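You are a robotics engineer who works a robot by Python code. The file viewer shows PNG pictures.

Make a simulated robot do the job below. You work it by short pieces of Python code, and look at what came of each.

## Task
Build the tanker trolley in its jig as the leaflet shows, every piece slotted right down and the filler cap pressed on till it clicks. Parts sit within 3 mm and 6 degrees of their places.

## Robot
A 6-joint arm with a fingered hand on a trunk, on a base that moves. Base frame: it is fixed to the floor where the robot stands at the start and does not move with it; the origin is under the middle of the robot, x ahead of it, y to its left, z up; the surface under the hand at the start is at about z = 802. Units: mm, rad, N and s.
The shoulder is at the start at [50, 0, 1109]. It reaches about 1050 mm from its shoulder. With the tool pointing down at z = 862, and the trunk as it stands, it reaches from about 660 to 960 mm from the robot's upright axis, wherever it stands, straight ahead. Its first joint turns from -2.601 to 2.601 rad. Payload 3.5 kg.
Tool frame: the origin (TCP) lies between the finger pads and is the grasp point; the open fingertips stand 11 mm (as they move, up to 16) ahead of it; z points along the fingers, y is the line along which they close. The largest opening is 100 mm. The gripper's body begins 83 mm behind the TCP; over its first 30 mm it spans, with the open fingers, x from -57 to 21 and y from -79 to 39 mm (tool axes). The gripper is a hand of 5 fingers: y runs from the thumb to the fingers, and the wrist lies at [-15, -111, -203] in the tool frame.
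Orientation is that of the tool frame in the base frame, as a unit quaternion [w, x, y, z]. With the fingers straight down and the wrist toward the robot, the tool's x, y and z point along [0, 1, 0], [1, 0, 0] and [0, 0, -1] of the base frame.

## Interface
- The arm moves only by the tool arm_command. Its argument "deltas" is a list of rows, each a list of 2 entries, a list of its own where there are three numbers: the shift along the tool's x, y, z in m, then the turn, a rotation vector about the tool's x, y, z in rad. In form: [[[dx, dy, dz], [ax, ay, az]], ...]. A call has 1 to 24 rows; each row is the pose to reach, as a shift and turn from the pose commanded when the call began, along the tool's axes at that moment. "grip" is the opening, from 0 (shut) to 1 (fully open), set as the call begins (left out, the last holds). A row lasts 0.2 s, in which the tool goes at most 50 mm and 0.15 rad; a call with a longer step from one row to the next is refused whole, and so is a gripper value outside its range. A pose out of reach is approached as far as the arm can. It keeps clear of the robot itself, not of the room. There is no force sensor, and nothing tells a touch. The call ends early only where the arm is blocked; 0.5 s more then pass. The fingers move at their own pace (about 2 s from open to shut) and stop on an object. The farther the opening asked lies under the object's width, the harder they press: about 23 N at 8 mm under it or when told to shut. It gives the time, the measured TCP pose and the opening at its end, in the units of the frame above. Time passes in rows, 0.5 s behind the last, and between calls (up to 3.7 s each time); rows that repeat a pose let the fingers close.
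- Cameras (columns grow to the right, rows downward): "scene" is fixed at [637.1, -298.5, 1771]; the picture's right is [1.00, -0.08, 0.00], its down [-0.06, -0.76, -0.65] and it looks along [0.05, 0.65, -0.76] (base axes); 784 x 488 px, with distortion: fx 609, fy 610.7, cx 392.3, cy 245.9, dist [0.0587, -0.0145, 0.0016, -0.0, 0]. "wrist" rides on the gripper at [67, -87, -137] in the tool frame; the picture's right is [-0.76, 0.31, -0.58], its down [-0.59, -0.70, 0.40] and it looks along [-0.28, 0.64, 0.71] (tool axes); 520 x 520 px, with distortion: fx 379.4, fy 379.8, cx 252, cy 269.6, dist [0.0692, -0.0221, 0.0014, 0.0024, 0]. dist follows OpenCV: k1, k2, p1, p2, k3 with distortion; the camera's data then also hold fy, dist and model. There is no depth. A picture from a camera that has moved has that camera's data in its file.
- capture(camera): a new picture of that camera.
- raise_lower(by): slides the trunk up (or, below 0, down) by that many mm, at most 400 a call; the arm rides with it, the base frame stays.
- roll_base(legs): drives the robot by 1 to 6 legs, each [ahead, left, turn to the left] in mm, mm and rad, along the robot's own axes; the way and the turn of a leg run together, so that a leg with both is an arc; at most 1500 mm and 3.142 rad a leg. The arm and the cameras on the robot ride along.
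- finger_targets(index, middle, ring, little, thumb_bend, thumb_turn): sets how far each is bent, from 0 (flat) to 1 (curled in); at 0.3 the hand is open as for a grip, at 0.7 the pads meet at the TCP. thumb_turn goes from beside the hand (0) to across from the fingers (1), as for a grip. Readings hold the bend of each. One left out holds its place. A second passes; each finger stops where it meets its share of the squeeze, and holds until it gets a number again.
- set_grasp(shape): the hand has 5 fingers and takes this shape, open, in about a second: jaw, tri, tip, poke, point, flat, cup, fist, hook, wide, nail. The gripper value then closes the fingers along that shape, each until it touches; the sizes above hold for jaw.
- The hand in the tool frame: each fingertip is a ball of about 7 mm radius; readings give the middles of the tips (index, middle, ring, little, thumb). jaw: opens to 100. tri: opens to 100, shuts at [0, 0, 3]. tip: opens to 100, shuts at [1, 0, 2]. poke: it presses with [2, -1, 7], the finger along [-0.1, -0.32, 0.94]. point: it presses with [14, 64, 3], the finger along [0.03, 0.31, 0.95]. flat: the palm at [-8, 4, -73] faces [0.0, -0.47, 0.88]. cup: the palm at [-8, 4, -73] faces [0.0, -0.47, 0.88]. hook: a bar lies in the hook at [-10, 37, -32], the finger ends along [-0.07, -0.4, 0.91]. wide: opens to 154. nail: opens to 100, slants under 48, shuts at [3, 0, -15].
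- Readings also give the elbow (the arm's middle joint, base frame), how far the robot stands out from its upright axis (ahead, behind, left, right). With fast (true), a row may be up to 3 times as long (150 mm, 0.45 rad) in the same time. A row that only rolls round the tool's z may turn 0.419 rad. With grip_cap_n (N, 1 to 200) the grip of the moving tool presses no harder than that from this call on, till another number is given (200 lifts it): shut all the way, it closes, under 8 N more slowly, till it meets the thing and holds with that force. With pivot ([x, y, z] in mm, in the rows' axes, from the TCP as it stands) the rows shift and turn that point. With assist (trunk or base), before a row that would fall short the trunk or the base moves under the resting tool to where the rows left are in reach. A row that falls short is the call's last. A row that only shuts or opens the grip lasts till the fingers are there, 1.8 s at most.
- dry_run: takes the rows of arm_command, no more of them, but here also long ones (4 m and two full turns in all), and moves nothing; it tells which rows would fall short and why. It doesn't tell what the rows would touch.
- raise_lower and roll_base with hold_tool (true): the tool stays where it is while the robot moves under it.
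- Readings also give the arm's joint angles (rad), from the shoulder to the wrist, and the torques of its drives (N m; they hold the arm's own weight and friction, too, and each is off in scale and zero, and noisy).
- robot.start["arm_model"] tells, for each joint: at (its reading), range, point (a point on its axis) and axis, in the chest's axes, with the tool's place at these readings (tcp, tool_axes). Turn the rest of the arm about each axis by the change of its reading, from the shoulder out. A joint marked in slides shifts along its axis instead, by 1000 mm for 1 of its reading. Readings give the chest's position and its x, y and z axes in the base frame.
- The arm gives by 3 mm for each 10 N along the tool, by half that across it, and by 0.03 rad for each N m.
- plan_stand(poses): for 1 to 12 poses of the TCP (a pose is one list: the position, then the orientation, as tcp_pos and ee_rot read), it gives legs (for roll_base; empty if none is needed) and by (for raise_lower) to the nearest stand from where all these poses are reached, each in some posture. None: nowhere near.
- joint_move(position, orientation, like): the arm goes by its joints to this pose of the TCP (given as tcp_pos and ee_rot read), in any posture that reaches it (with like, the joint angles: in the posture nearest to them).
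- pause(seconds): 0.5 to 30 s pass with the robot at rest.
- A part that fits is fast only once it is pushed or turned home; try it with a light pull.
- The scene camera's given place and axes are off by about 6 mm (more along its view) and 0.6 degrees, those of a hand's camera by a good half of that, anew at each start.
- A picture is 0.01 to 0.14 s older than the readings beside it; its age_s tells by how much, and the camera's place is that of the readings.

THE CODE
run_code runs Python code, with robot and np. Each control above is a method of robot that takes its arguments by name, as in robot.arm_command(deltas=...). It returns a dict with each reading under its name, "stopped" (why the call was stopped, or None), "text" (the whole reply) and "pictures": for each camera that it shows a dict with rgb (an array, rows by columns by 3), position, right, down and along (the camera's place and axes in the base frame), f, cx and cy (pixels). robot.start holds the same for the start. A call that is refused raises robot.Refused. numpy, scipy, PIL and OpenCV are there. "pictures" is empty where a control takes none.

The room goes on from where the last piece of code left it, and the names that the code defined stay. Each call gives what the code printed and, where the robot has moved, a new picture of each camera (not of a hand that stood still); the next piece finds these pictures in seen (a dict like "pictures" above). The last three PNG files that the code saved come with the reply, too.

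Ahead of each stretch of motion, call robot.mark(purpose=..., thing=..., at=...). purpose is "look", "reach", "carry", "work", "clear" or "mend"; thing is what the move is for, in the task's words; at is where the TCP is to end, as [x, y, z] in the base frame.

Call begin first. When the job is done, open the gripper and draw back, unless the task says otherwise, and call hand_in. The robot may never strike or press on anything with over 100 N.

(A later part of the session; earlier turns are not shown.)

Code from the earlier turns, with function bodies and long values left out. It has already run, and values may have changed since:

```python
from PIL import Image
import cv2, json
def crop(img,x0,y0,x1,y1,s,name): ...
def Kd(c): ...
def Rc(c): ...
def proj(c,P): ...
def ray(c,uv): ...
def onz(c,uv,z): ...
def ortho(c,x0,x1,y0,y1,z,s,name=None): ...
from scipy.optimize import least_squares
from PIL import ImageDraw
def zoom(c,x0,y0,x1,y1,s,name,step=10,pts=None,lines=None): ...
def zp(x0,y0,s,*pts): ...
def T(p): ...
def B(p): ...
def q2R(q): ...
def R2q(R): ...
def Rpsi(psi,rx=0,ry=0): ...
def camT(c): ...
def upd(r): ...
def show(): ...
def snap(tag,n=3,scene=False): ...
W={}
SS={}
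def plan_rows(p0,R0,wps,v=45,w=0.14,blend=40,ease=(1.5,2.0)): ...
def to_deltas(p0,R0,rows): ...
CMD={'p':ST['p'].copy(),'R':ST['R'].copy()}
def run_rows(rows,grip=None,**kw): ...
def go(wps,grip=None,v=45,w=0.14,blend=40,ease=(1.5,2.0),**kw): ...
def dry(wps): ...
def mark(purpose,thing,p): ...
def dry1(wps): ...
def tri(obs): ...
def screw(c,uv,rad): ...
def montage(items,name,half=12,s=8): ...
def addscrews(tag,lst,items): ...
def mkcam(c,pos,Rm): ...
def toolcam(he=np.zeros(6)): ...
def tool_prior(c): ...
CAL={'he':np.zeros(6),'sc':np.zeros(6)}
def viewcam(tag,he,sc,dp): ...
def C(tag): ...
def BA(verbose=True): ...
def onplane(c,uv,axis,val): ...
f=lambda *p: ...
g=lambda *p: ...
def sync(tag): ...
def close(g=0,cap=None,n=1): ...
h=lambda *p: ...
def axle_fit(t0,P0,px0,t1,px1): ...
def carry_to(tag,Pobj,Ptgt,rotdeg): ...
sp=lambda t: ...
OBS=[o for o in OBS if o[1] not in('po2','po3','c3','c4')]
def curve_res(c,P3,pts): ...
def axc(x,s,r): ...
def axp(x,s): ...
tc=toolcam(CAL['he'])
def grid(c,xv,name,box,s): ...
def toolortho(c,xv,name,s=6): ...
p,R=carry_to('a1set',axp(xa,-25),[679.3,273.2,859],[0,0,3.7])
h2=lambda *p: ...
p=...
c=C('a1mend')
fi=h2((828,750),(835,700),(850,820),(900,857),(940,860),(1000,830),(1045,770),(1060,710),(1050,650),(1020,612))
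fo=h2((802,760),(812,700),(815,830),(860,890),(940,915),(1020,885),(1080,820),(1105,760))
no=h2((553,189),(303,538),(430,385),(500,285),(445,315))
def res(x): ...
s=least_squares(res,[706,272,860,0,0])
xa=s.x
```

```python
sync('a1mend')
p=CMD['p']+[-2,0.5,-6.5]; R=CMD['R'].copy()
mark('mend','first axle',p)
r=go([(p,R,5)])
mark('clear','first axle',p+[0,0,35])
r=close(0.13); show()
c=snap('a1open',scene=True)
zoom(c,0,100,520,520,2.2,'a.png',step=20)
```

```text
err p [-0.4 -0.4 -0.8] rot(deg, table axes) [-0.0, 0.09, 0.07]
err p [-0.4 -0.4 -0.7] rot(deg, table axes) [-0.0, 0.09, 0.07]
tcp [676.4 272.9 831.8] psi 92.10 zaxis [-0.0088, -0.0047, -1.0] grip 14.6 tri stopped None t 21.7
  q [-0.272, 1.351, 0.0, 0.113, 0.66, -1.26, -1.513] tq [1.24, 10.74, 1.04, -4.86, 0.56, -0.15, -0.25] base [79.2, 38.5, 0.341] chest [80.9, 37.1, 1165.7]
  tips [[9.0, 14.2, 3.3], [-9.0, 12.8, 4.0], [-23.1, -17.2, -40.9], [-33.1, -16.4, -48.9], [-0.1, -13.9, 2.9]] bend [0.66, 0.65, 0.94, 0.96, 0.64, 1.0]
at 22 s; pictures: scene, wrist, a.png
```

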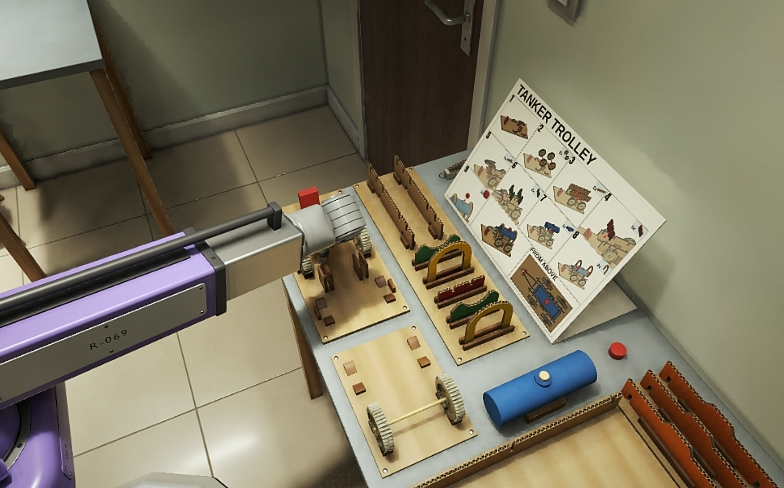

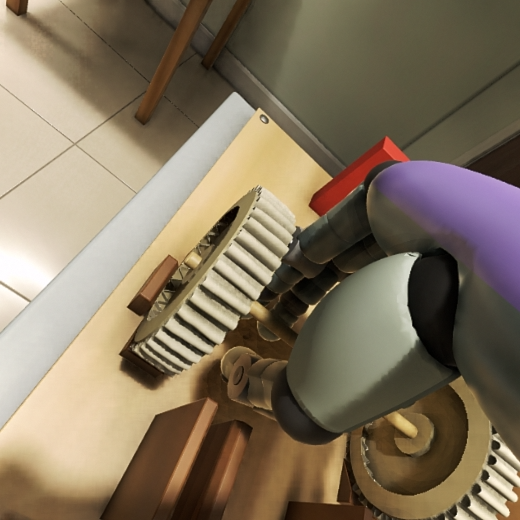

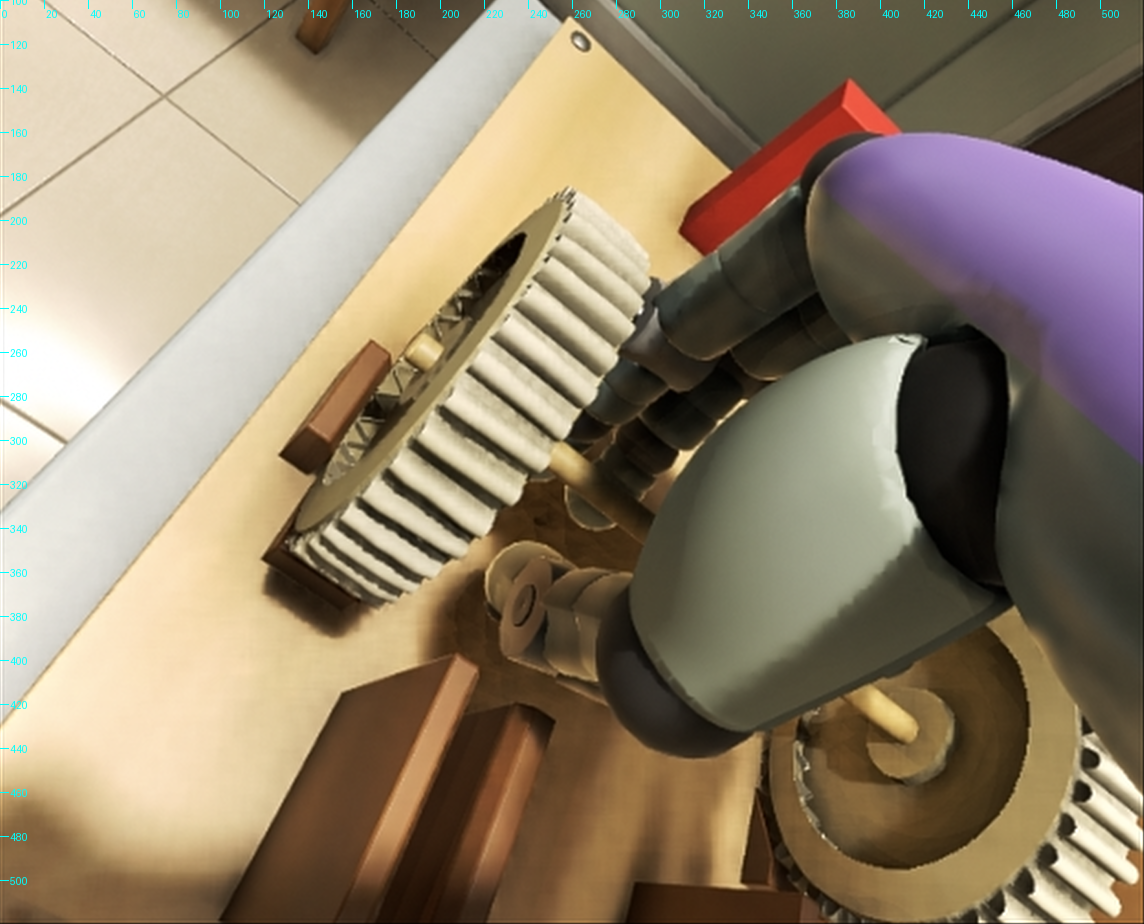

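```python
for n,p in [('J0',(581,41)),('po1',(678,229)),('c1',(261,558))]: OBS.append(('a1open',n,h2(p)[0],0.7))
BA(False); c=C('a1open')
fi=h2((797,760),(805,805),(840,852),(890,868),(950,850),(1005,790),(1029,720),(1015,655),(990,630))
fo=h2((770,770),(790,850),(840,910),(985,895),(1050,820),(1078,740),(1065,650))
no=h2((565,197),(297,530),(420,400),(500,310),(440,310))
def res(x): return np.r_[curve_res(c,axc(x,54,34.8),fo),curve_res(c,axc(x,54,26.8),fi),curve_res(c,axc(x,-69.5,34.8),no),proj(c,axp(x,-71.5))[0]-h2((414,346))[0]]
s=least_squares(res,[706,272,850,0,0]); xa=s.x; print(xa[:3],np.degrees(xa[3:5]),s.fun)
if abs(xa[2]-849.5)<2.5:
    sync('a1open'); p0=CMD['p'].copy()
    wps=[(p0+[3,0,35],CMD['R'].copy(),22),(np.array([690,265,935]),Rpsi(88),35),(np.array([764,-112,930]),Rpsi(0))]
    print(dry1(wps))
    mark('clear','first axle',wps[1][0])
    rows=plan_rows(CMD['p'],CMD['R'],wps,blend=30)
    mark('reach','second axle',wps[-1][0])
    r=run_rows(rows[:3]); 
    r=run_rows(rows[3:],grip=0.48) if False else run_rows(rows[3:],grip=0.48)
    show(); c=snap('a2pre',scene=True)
    zoom(c,0,0,520,520,2.2,'a.png',step=20)
    zoom(SS['a2pre'],260,175,420,350,6,'b.png')
```

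```text
[701.5 272.3 849.2] [-0.1 -0.3] [ 0.5  0.9 -2.7 -1.   0.5 -0.9 -2.   0.2 -0.  -0.4  0.2  1.8  3.1  0.6 -0.8  0.3 -2.8 -2.3  2.6 -1.1  1.6  0.9 -0.1]
every row is in reach
err p [-1.5 -0.   0.1] rot(deg, table axes) [0.22, -0.21, 0.17]
err p [ 3.1 -1.  -0.7] rot(deg, table axes) [0.28, 0.2, 0.15]
tcp [ 767.1 -113.   929.3] psi 0.15 zaxis [-0.0035, 0.0049, -1.0] grip 46.0 tri stopped None t 26.1
  q [0.257, 1.508, 0.0, 0.056, 0.206, -0.892, -0.337] tq [0.81, 10.63, 1.18, -1.7, 0.05, 0.67, -0.2] base [79.2, 38.5, 0.343] chest [81.0, 37.6, 1165.6]
  tips [[9.4, 30.8, 3.9], [-8.2, 30.7, 4.2], [-23.1, -17.2, -40.9], [-33.1, -16.4, -48.9], [0.1, -32.4, 3.1]] bend [0.51, 0.51, 0.94, 0.96, 0.53, 1.0]
at 26 s; pictures: scene, wrist, a.png, b.png
```

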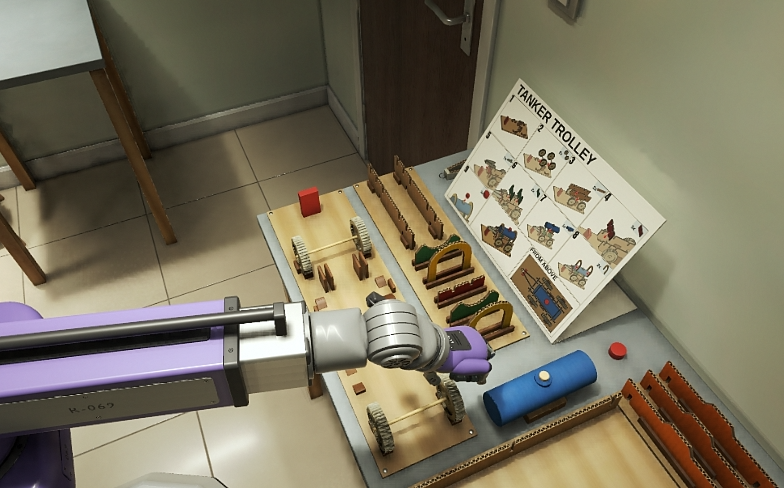

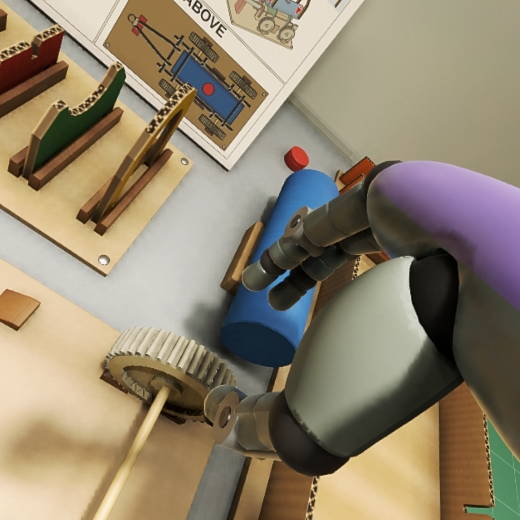

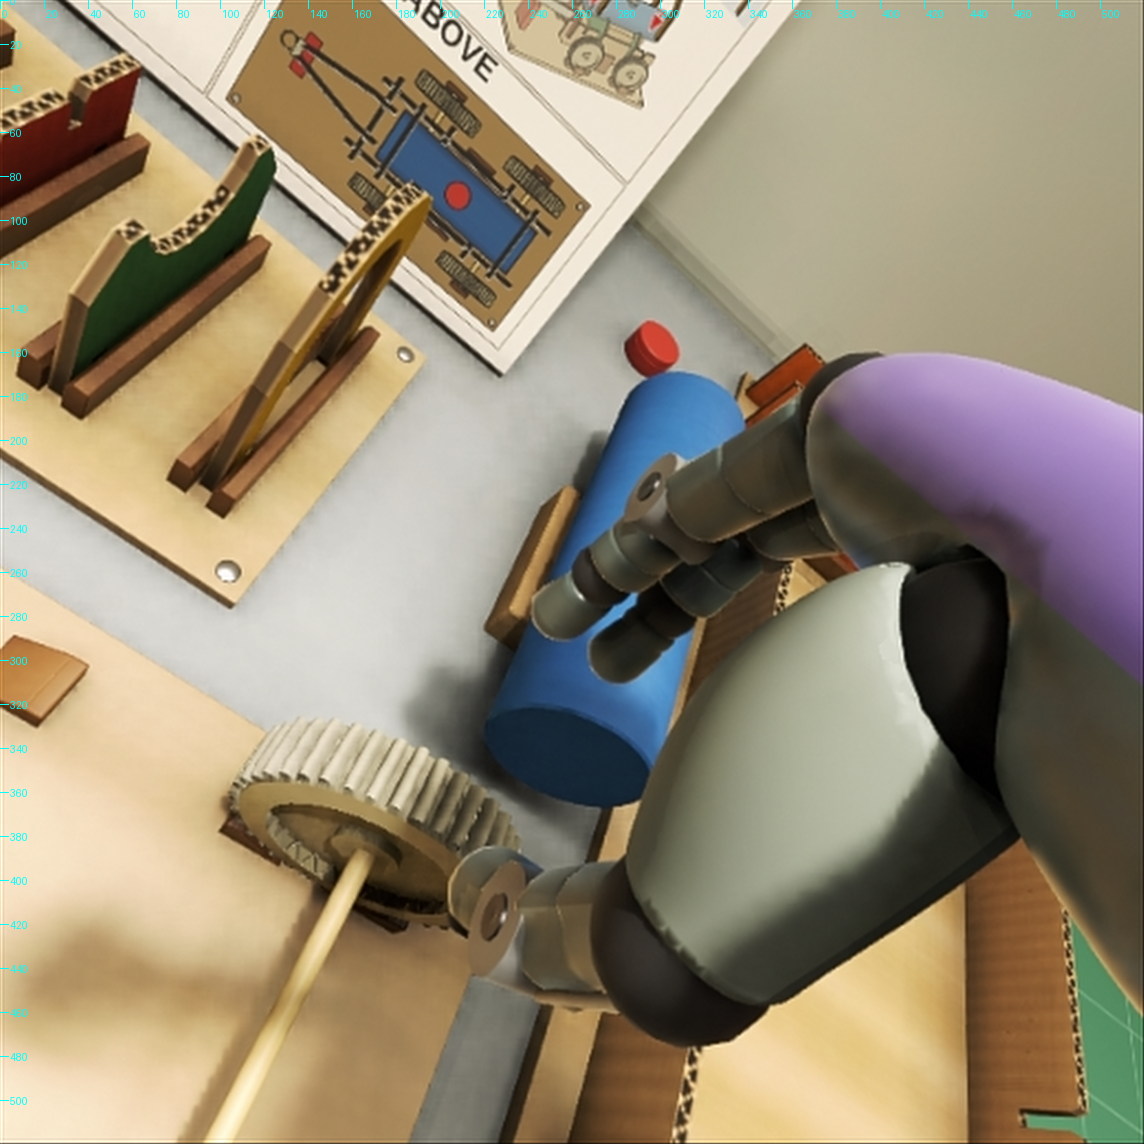

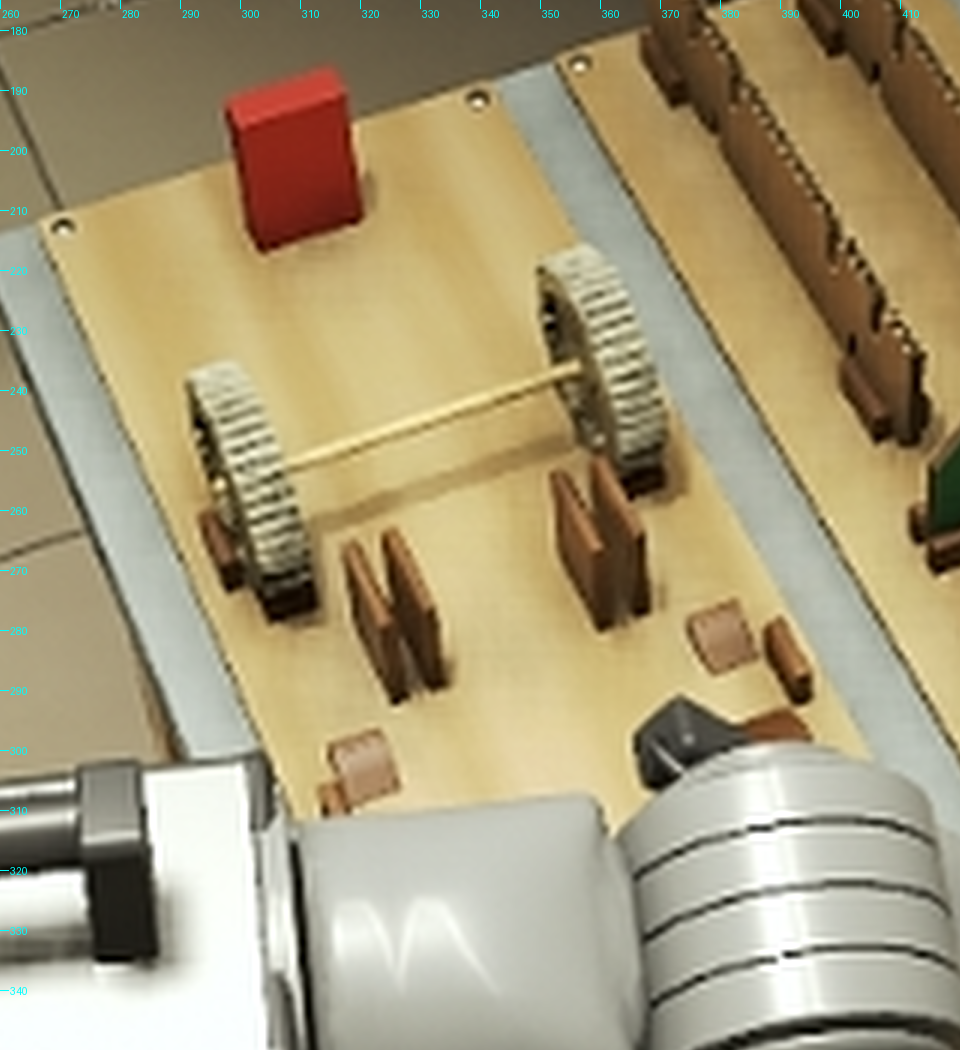

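```python
h0=lambda *p: zp(0,0,2.2,*p)
OBS+=[('a2pre','P3',h0((228.5,571.5))[0],0.4),('a2pre','P2',h0((405.5,354))[0],0.4)]
tips=np.array(W['a2pre']['r']['fingertips'])
BA()
c=C('a2pre')
print(onz(c,h0((362,857),(222,1140)),846))
print('axle1 scene',onz(sp('a2pre'),zp(260,175,6,(219,485),(290,467),(578,369)),849.5))
src=np.float32(h0((236,99),(492,322),(581,206),(289,35)))  # refined below
zoom(c,90,0,290,170,6,'a.png')
zoom(c,90,310,250,440,7,'b.png')
```

```text
a1grip {}
a1mend {'po1': [-0.1, 0.7]}
a1open {}
a1over {'po1': [-0.0, -0.8]}
a1pre {}
a1set {}
a2pre {}
s1 {}
s2 {}
scene {}
cost 10.2 he [-1.7  1.2  6. ] [0.33, 0.12, 0.19] sd [0.7 0.7 0.9] [0.11, 0.12, 0.12]
sc [-6.1 -1.4 -4.3] [-0.04, 0.35, -0.14]
{'A0': [626.5, 55.6, 806.7], 'A2': [779.4, -163.8, 806.7], 'A3': [625.7, -162.7, 806.7], 'J0': [625.0, 445.5, 809.8], 'J1': [784.5, 444.7, 809.8], 'J2': [783.8, 101.0, 809.8], 'J3': [623.7, 101.7, 809.8], 'P0': [827.9, 449.3, 807.2], 'P1': [961.5, 448.8, 807.2], 'P2': [959.9, -39.4, 807.2], 'P3': [825.9, -39.3, 807.2], 'c1': [633.6, 243.3, 809.2], 'c2': [651.6, 243.2, 809.6], 'g1': [659.0, 195.3, 809.6], 'g2': [677.5, 195.1, 810.1], 'po1': [685.2, 404.7, 809.6]}
views {'a1grip': [0.1, -0.1, -0.1], 'a1mend': [0.0, 0.3, 0.0], 'a1open': [-0.3, 0.2, 0.0], 'a1over': [0.1, -0.3, 0.0], 'a1pre': [-0.1, 0.1, -0.3], 'a1set': [-0.3, -0.2, 0.0], 'a2pre': [-0.1, -0.2, -0.0], 's1': [-0.0, 0.2, -0.1], 's2': [0.6, -0.1, 0.3]}
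tips [[-0.2, 0.3], [-0.6, 0.0], [1.8, 0.4]]
[[ 756.5 -111.2  846. ]
 [ 693.1 -111.8  846. ]]
axle1 scene [[631.6 274.  849.5]
 [655.1 271.5 849.5]
 [756.8 271.7 849.5]]
at 26 s; pictures: a.png, b.png
```

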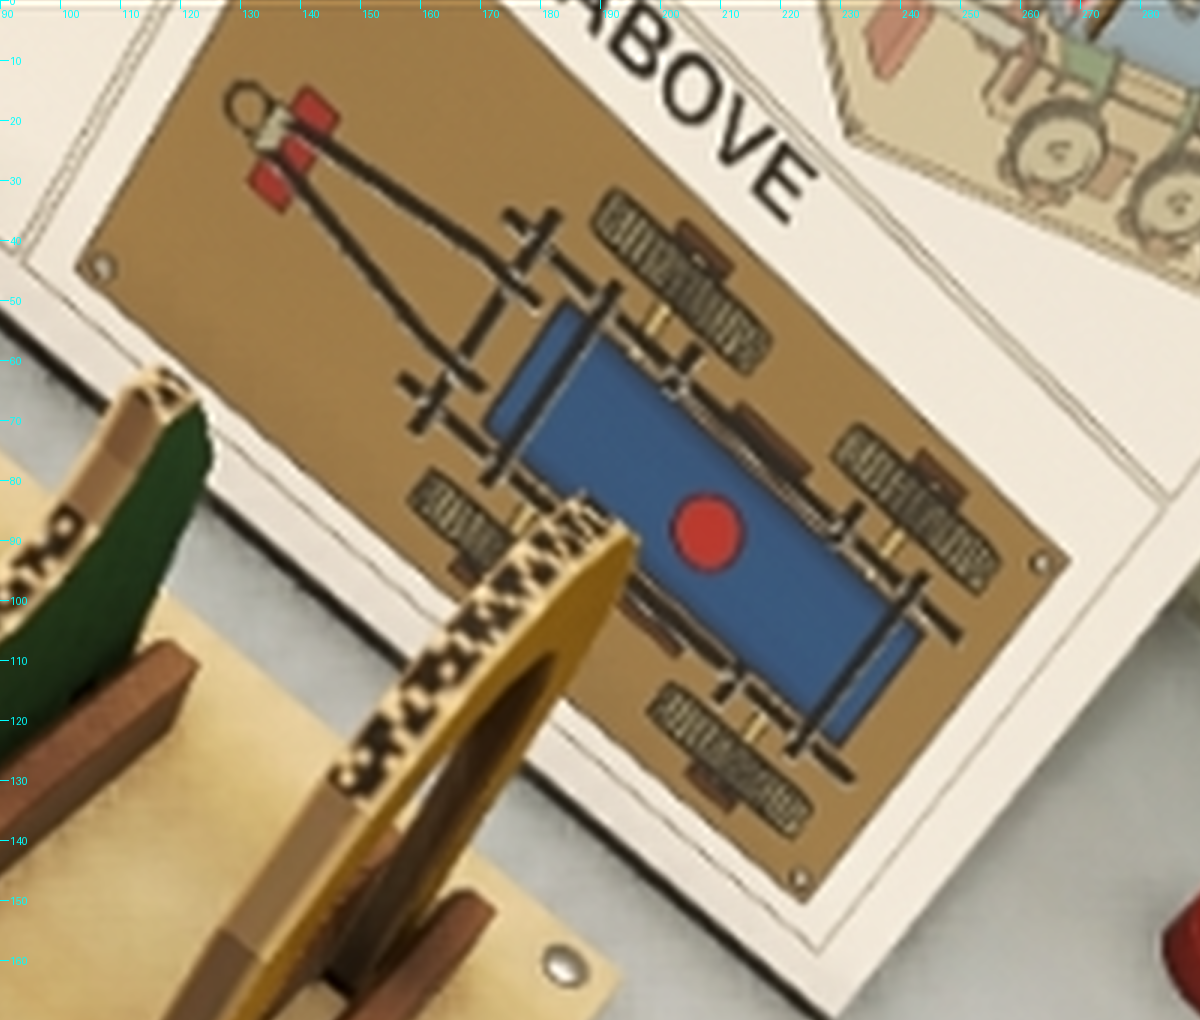

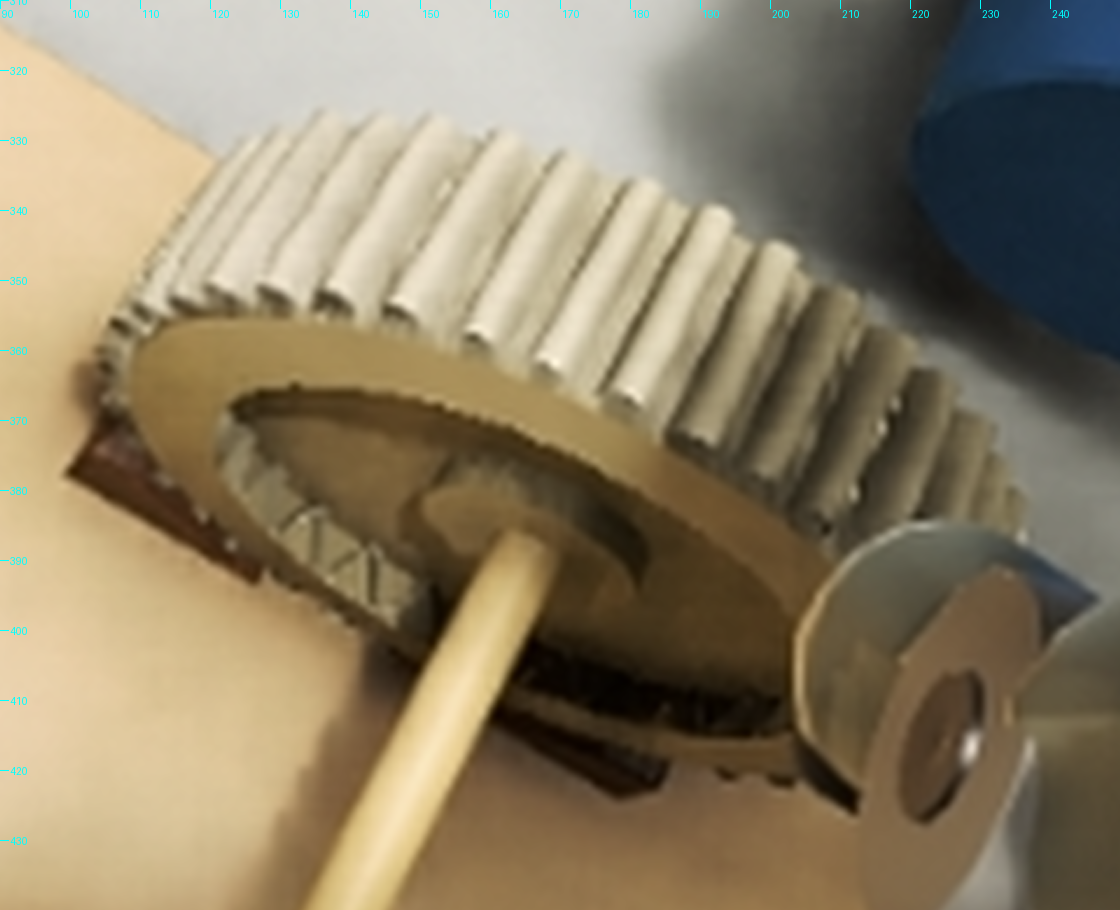

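```python
c=C('a2pre')
k=lambda *p: zp(90,310,7,*p)
fo=k((130,380),(160,330),(260,318),(400,333),(540,375),(680,450),(800,530),(170,485),(260,565),(640,750),(760,757))
fi=k((218,440),(240,402),(330,388),(460,408),(600,468),(720,545),(790,620),(260,520),(380,625),(640,728),(760,738))
def res(x): 
    return np.r_[curve_res(c,axc(x,54,34.8),fo),curve_res(c,axc(x,54,26.8),fi),curve_res(c,np.array([axp(x,-60),axp(x,0),axp(x,60)]),h0((362,857),(222,1140))),(x[2]-846.2)*3,x[3]*300]
s=least_squares(res,[702.4,-111.5,846,0,0]); x2=s.x; print(x2[:3],np.degrees(x2[3:5]),s.fun)
zoom(W['s1'],0,130,160,280,7,'b.png')
zoom(W['s2'],230,230,340,380,7,'c.png')
```

```text
[ 701.8 -111.4  846.3] [0.2 0.1] [ 0.3 -1.  -0.3 -1.3 -2.  -1.1 -1.2 -0.3  0.   0.1  2.3 -0.   0.8  1.   0.2  0.5  0.7  1.4 -0.5 -1.9 -1.5 -1.5 -0.1  0.7  0.2  1.1]
at 26 s; pictures: b.png, c.png
```

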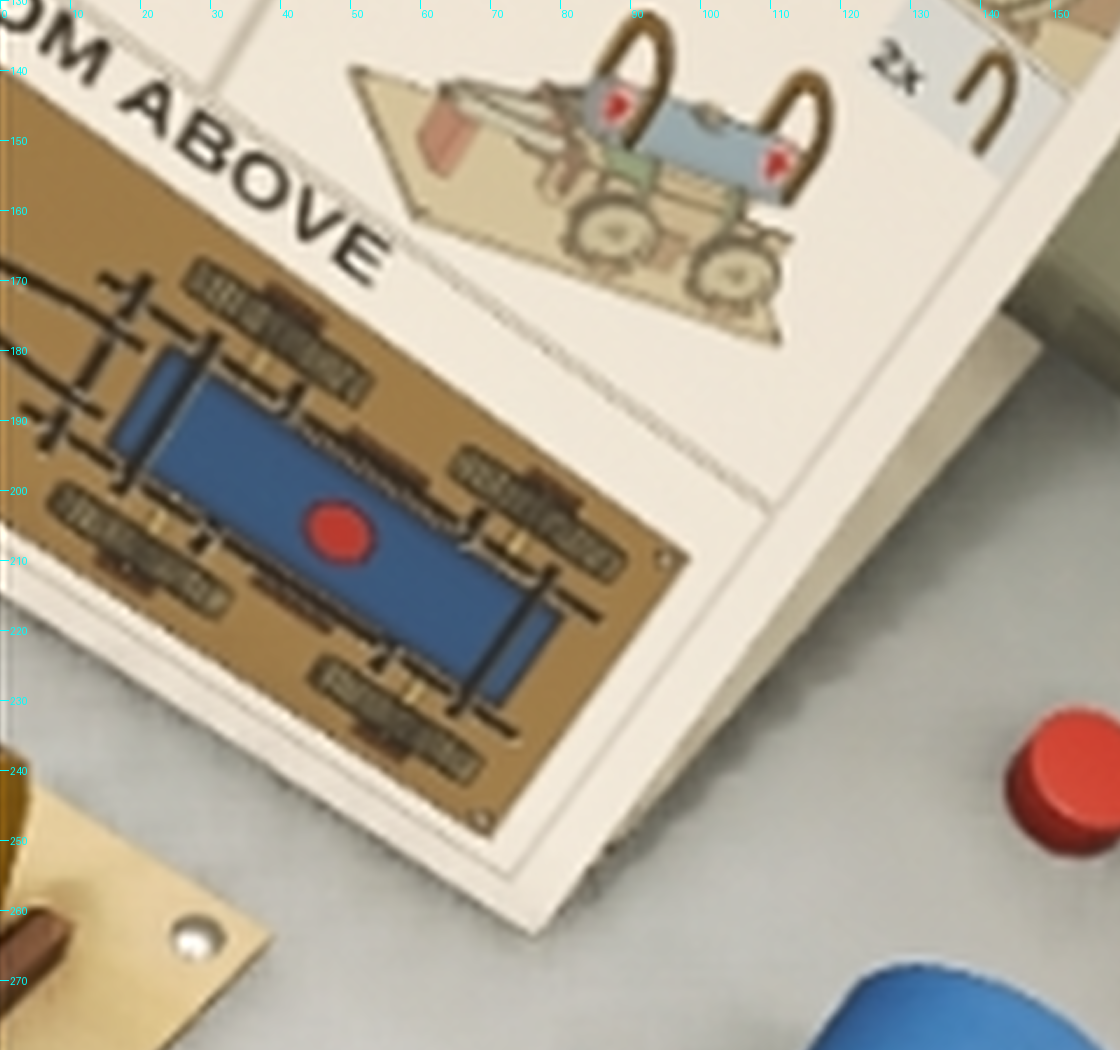

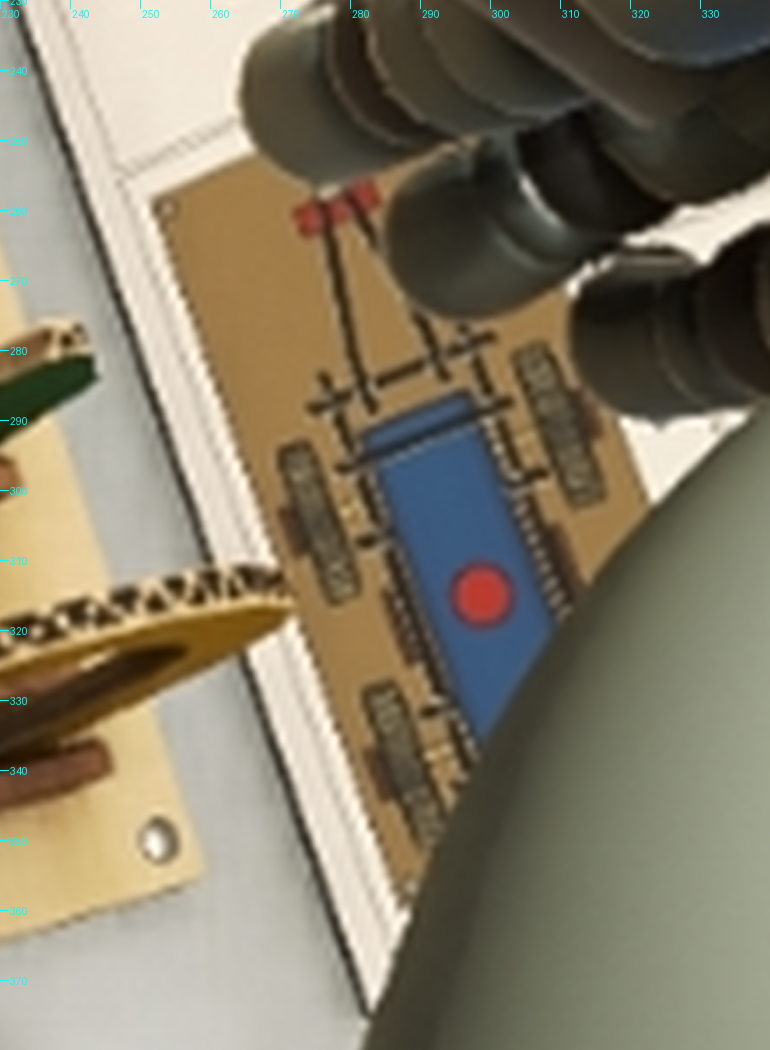

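```python
ka=lambda *p: zp(90,0,6,*p); kb=lambda *p: zp(0,130,7,*p); kc=lambda *p: zp(230,230,7,*p)
L0=tri([(C('a2pre'),ka((103,266))[0]),(C('s2'),kc((166,208))[0])])
L3=tri([(C('a2pre'),ka((799,879))[0]),(C('s1'),kb((481,820))[0])])
L2=tri([(C('a2pre'),ka((1042,563))[0]),(C('s1'),kb((664,559))[0])])
Lc=tri([(C('a2pre'),ka((708,533))[0]),(C('s1'),kb((339,534))[0]),(C('s2'),kc((482,596))[0])])
Lt=tri([(C('scene'),[666,220]),(C('s1'),[227.5,56])]); Ll=tri([(C('scene'),[444.5,195]),(C('s2'),[412/2.2,219/2.2])]); Lb=tri([(C('a2pre'),ka((833,1018))[0]),(C('s1'),kb((536,935))[0])])
for x in (L0,L3,L2,Lc,Lt,Ll,Lb): print(x)
Q=np.array([x[0] for x in (L0,L3,L2,Lc,Lt,Ll,Lb)]); q0=Q.mean(0); nrm=np.linalg.svd(Q-q0)[2][2]; print(nrm,(Q-q0)@nrm)
def onleaf(c,uv):
    D=ray(c,uv); t=((q0-c['position'])@nrm)/(D@nrm); return c['position']+D*t[:,None]
c=C('a2pre'); A0,A3,A2=onleaf(c,ka((103,266),(799,879),(1042,563)))
# jig coords: a along the length from the rail-guide middle (v-213.2), b across
def leaf(c,s=3.4):
    vs=np.arange(470,80,-1/s); us=np.arange(100,-100,-1/s); V,U=np.meshgrid(vs,us)
    P=A3+((V.ravel()-101.3)/344)[:,None]*(A0-A3)+((U.ravel()+80)/160)[:,None]*(A2-A3)
    uv=proj(c,P).astype(np.float32)
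    im=Image.fromarray(cv2.remap(c['rgb'],uv[:,0].reshape(V.shape),uv[:,1].reshape(V.shape),cv2.INTER_CUBIC)); d=ImageDraw.Draw(im)
    for v in range(100,470,20): d.line([((470-v)*s,0),((470-v)*s,10)],fill=(0,0,255)); d.text(((470-v)*s-8,12),str(v),fill=(0,0,255))
    return im
leaf(c).save('a.png'); leaf(C('s1')).save('b.png')
ex=(A3-A0)/np.linalg.norm(A3-A0); ey=(A2-A3); ey-=ex*(ey@ex); ey/=np.linalg.norm(ey)
def flat(c,x0,x1,y0,y1,s):
    X,Y=np.meshgrid(np.arange(x0,x1,1/s),np.arange(y1,y0,-1/s)); P=A3+X.ravel()[:,None]*ex+Y.ravel()[:,None]*ey
    uv=proj(c,P).astype(np.float32); return cv2.remap(c['rgb'],uv[:,0].reshape(X.shape),uv[:,1].reshape(X.shape),cv2.INTER_CUBIC)
Image.fromarray(np.hstack([flat(C('s2'),-410,-90,-15,300,3),flat(C('s1'),-150,25,-15,300,3)])).save('c.png')
```

```text
(array([999.3,  70.6, 819.1]), [[0.1, 0.1], [-0.0, -0.0]])
(array([1000.5,  -60.1,  818.1]), [[0.1, 0.2], [-0.1, -0.1]])
(array([1031. ,  -59.8,  871.4]), [[-0.0, -0.0], [0.0, 0.0]])
(array([1015.4,  -17.6,  845.2]), [[0.2, -0.0], [0.1, 0.0], [-0.2, -0.1]])
(array([1144. ,  -79. , 1065.9]), [[-0.0, 0.1], [-0.0, -0.2]])
(array([999.4, 347.9, 797.5]), [[-0.0, -0.1], [0.0, 0.1]])
(array([994.2, -78.5, 805.7]), [[0.0, 0.1], [-0.0, -0.0]])
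[ 0.9 -0.  -0.5] [-3.7  0.7  0.3 -0.9  0.2  1.4  2. ]
at 26 s; pictures: a.png, b.png, c.png
```

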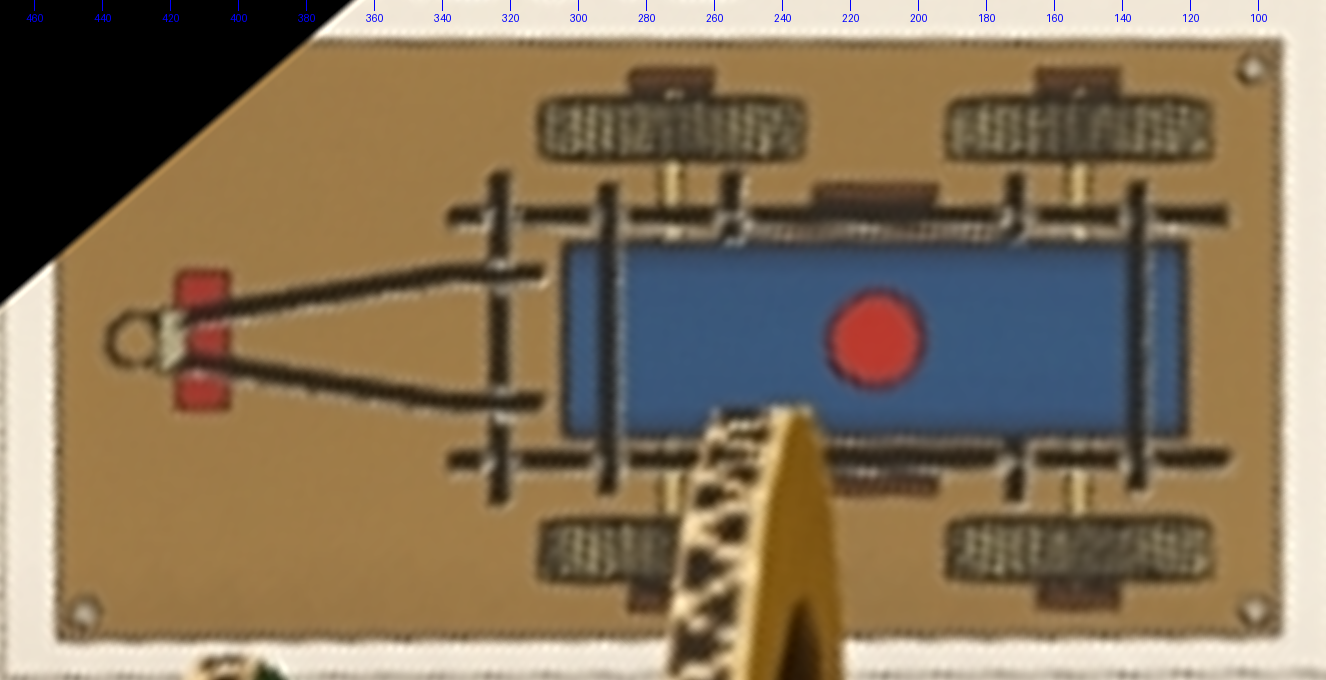

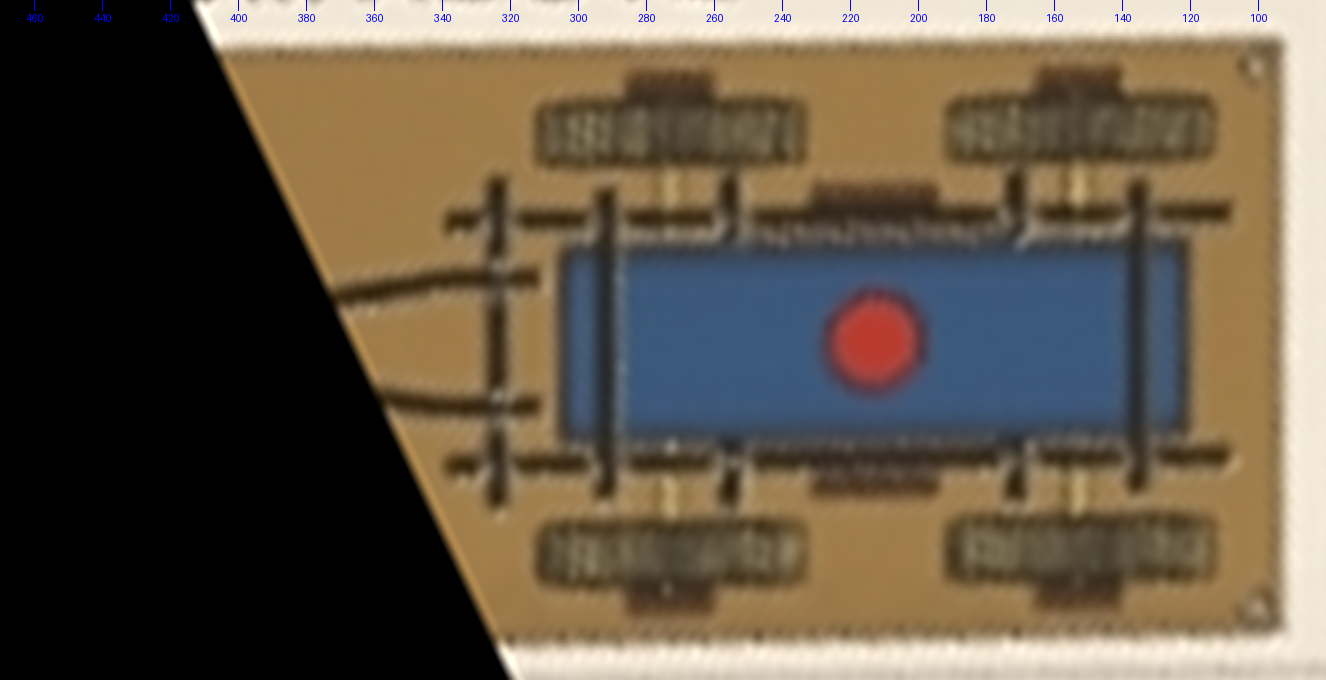

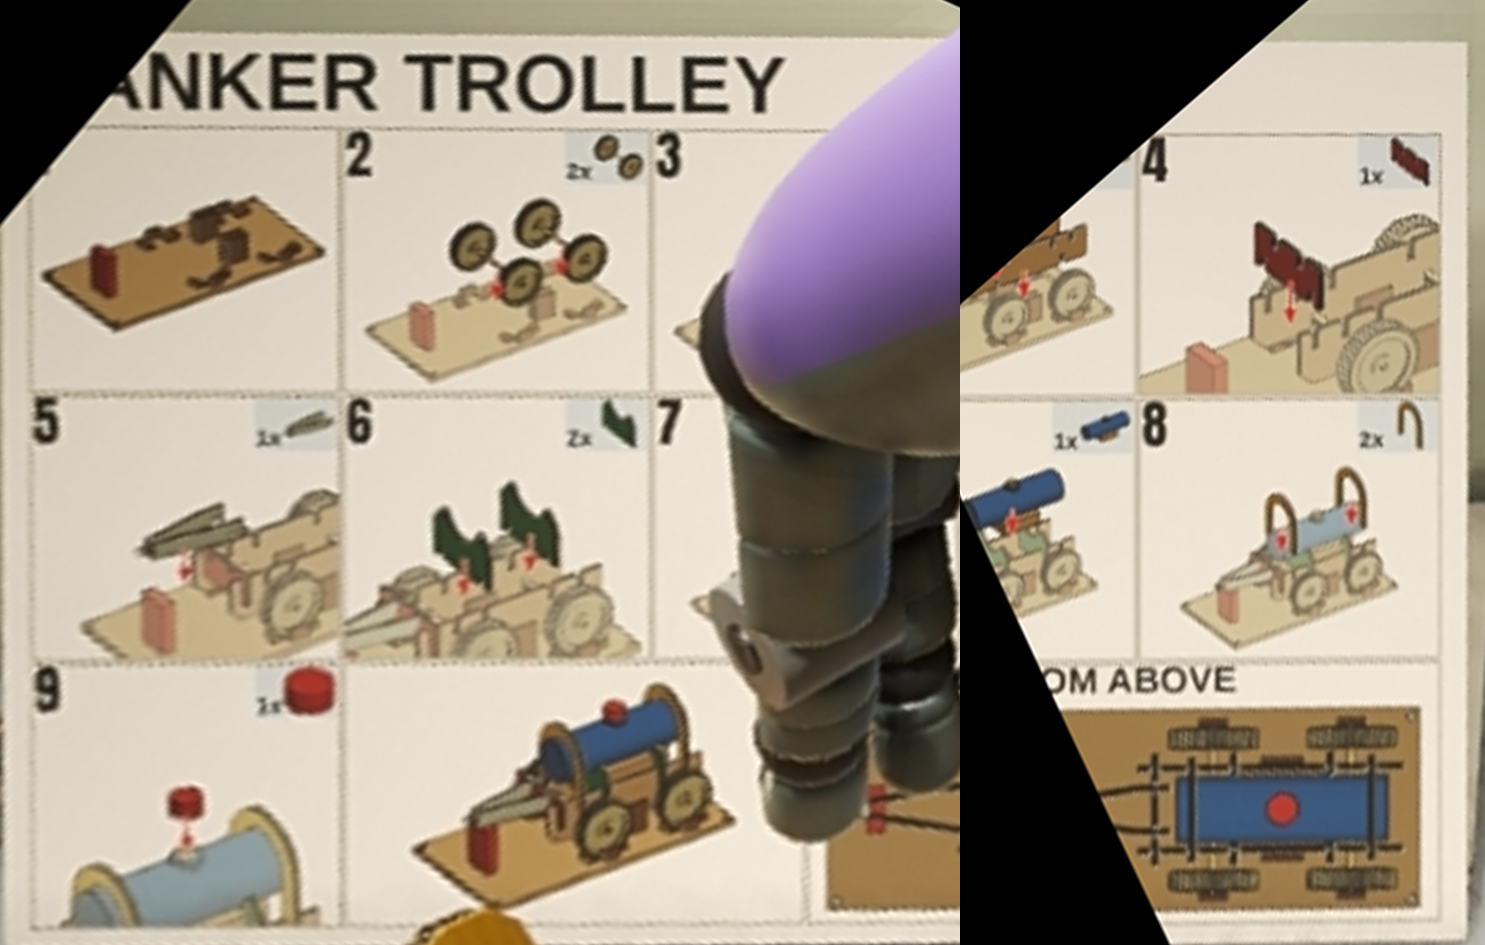

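```python
sync('a2pre')
g=np.array([763.5,-111.4,880.5])
mark('reach','second axle',g)
r=go([(g+[0,0,22],Rpsi(0),25),(g,Rpsi(0),18)],blend=15)
r=close(0,16); show()
c=snap('a2grip',scene=True)
zoom(c,0,100,420,520,2.6,'a.png',step=20)
```

```text
err p [ 1.3  0.5 -0.1] rot(deg, table axes) [0.04, -0.25, 0.31]
err p [ 1.3  0.5 -0.1] rot(deg, table axes) [0.04, -0.25, 0.31]
tcp [ 764.8 -110.9  880.4] psi 0.31 zaxis [0.0044, 0.0007, -1.0] grip 16.9 tri stopped None t 29.2
  q [0.255, 1.417, 0.0, 0.056, 0.218, -0.794, -0.363] tq [1.2, 9.78, 1.13, -3.1, 0.08, 0.68, -0.23] base [79.2, 38.5, 0.341] chest [80.9, 37.6, 1165.6]
  tips [[8.8, 13.2, 3.4], [-7.7, 13.3, 4.2], [-23.1, -17.2, -40.9], [-33.1, -16.4, -48.9], [0.1, -18.9, 2.9]] bend [0.67, 0.65, 0.94, 0.96, 0.62, 1.0]
at 29 s; pictures: scene, wrist, a.png
```

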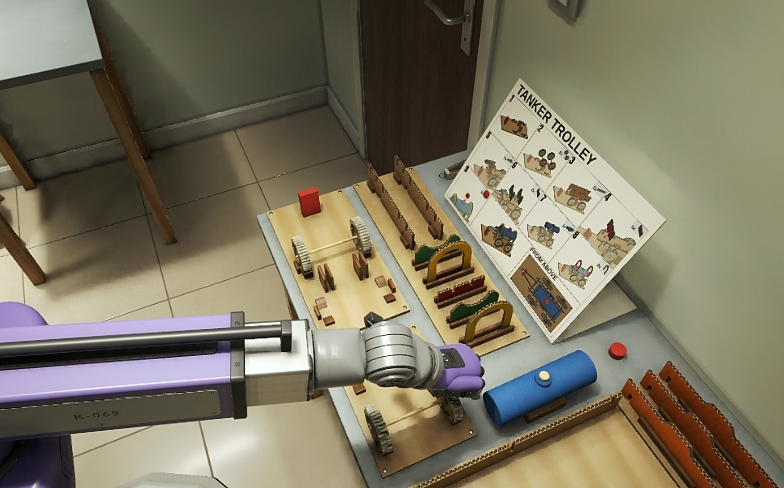

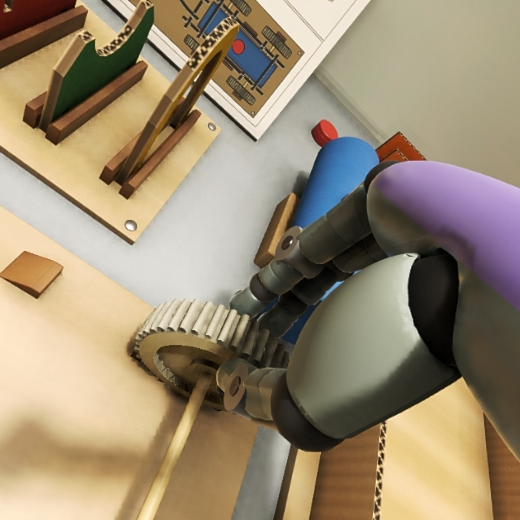

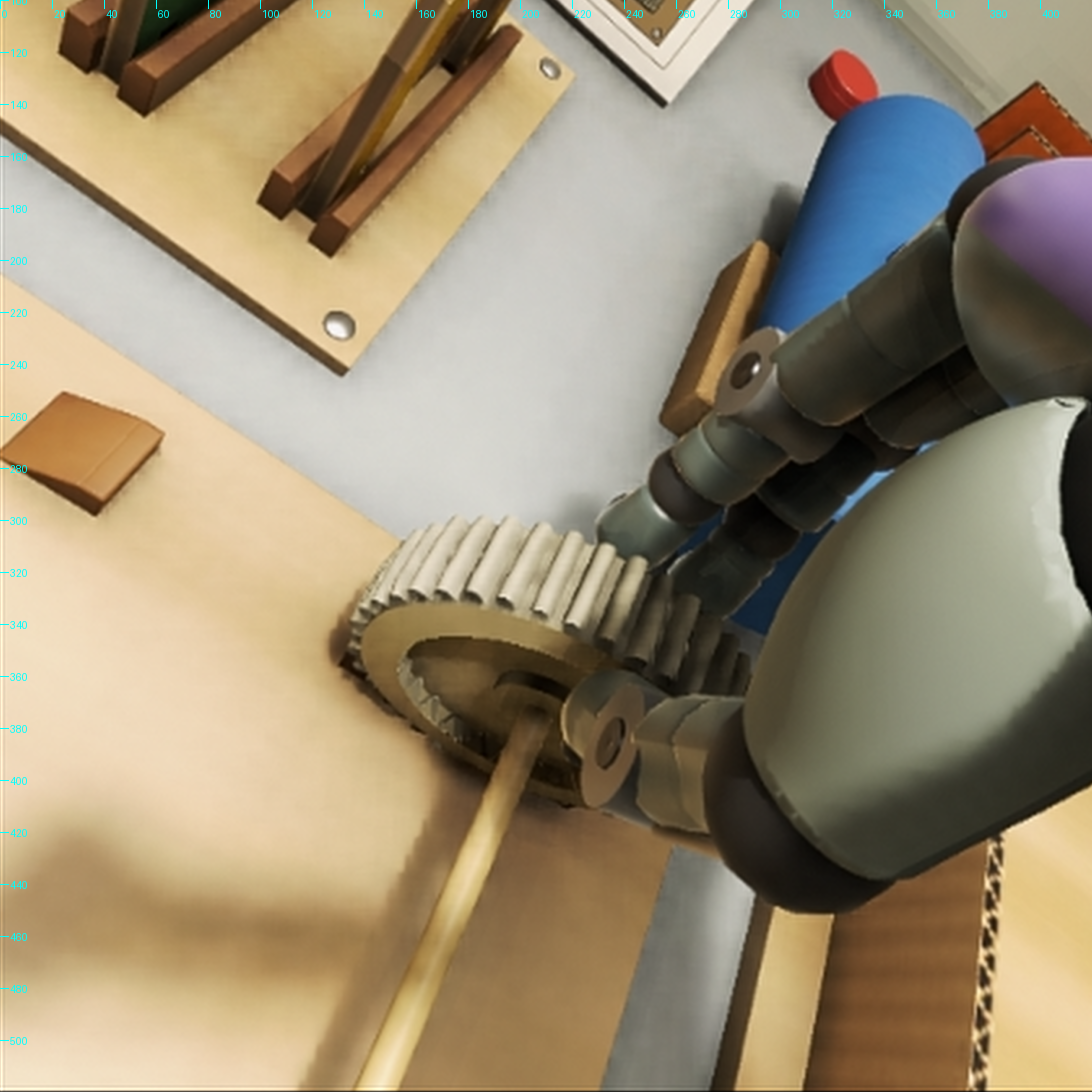

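```python
p=np.array([765.5,152.8,918])
mark('carry','second axle',p)
r=go([(g+[0,0,48],Rpsi(0),22),(p+[0,-10,10],Rpsi(0),40),(p,Rpsi(0),20)],blend=30); show()
c=snap('a2over',scene=True)
zoom(c,0,0,520,520,2.2,'a.png',step=20)
zoom(SS['a2over'],280,200,440,350,6,'b.png')
```

```text
err p [-1.1 -1.  -0.3] rot(deg, table axes) [-0.12, -0.23, 0.15]
tcp [764.4 151.8 917.7] psi 0.15 zaxis [0.0039, -0.0021, -1.0] grip 13.5 tri stopped None t 31.8
  q [-0.25, 1.487, 0.0, 0.052, -0.195, -0.86, 0.323] tq [0.53, 10.26, 0.98, -2.12, -0.21, 0.74, -0.23] base [79.2, 38.5, 0.343] chest [80.7, 37.0, 1165.9]
  tips [[8.8, 13.2, 3.4], [-9.6, 11.7, 4.1], [-22.3, -20.6, -55.2], [-32.0, -16.6, -62.3], [-1.4, -15.6, 2.5]] bend [0.66, 0.66, 1.0, 1.0, 0.65, 1.0]
at 32 s; pictures: scene, wrist, a.png, b.png
```

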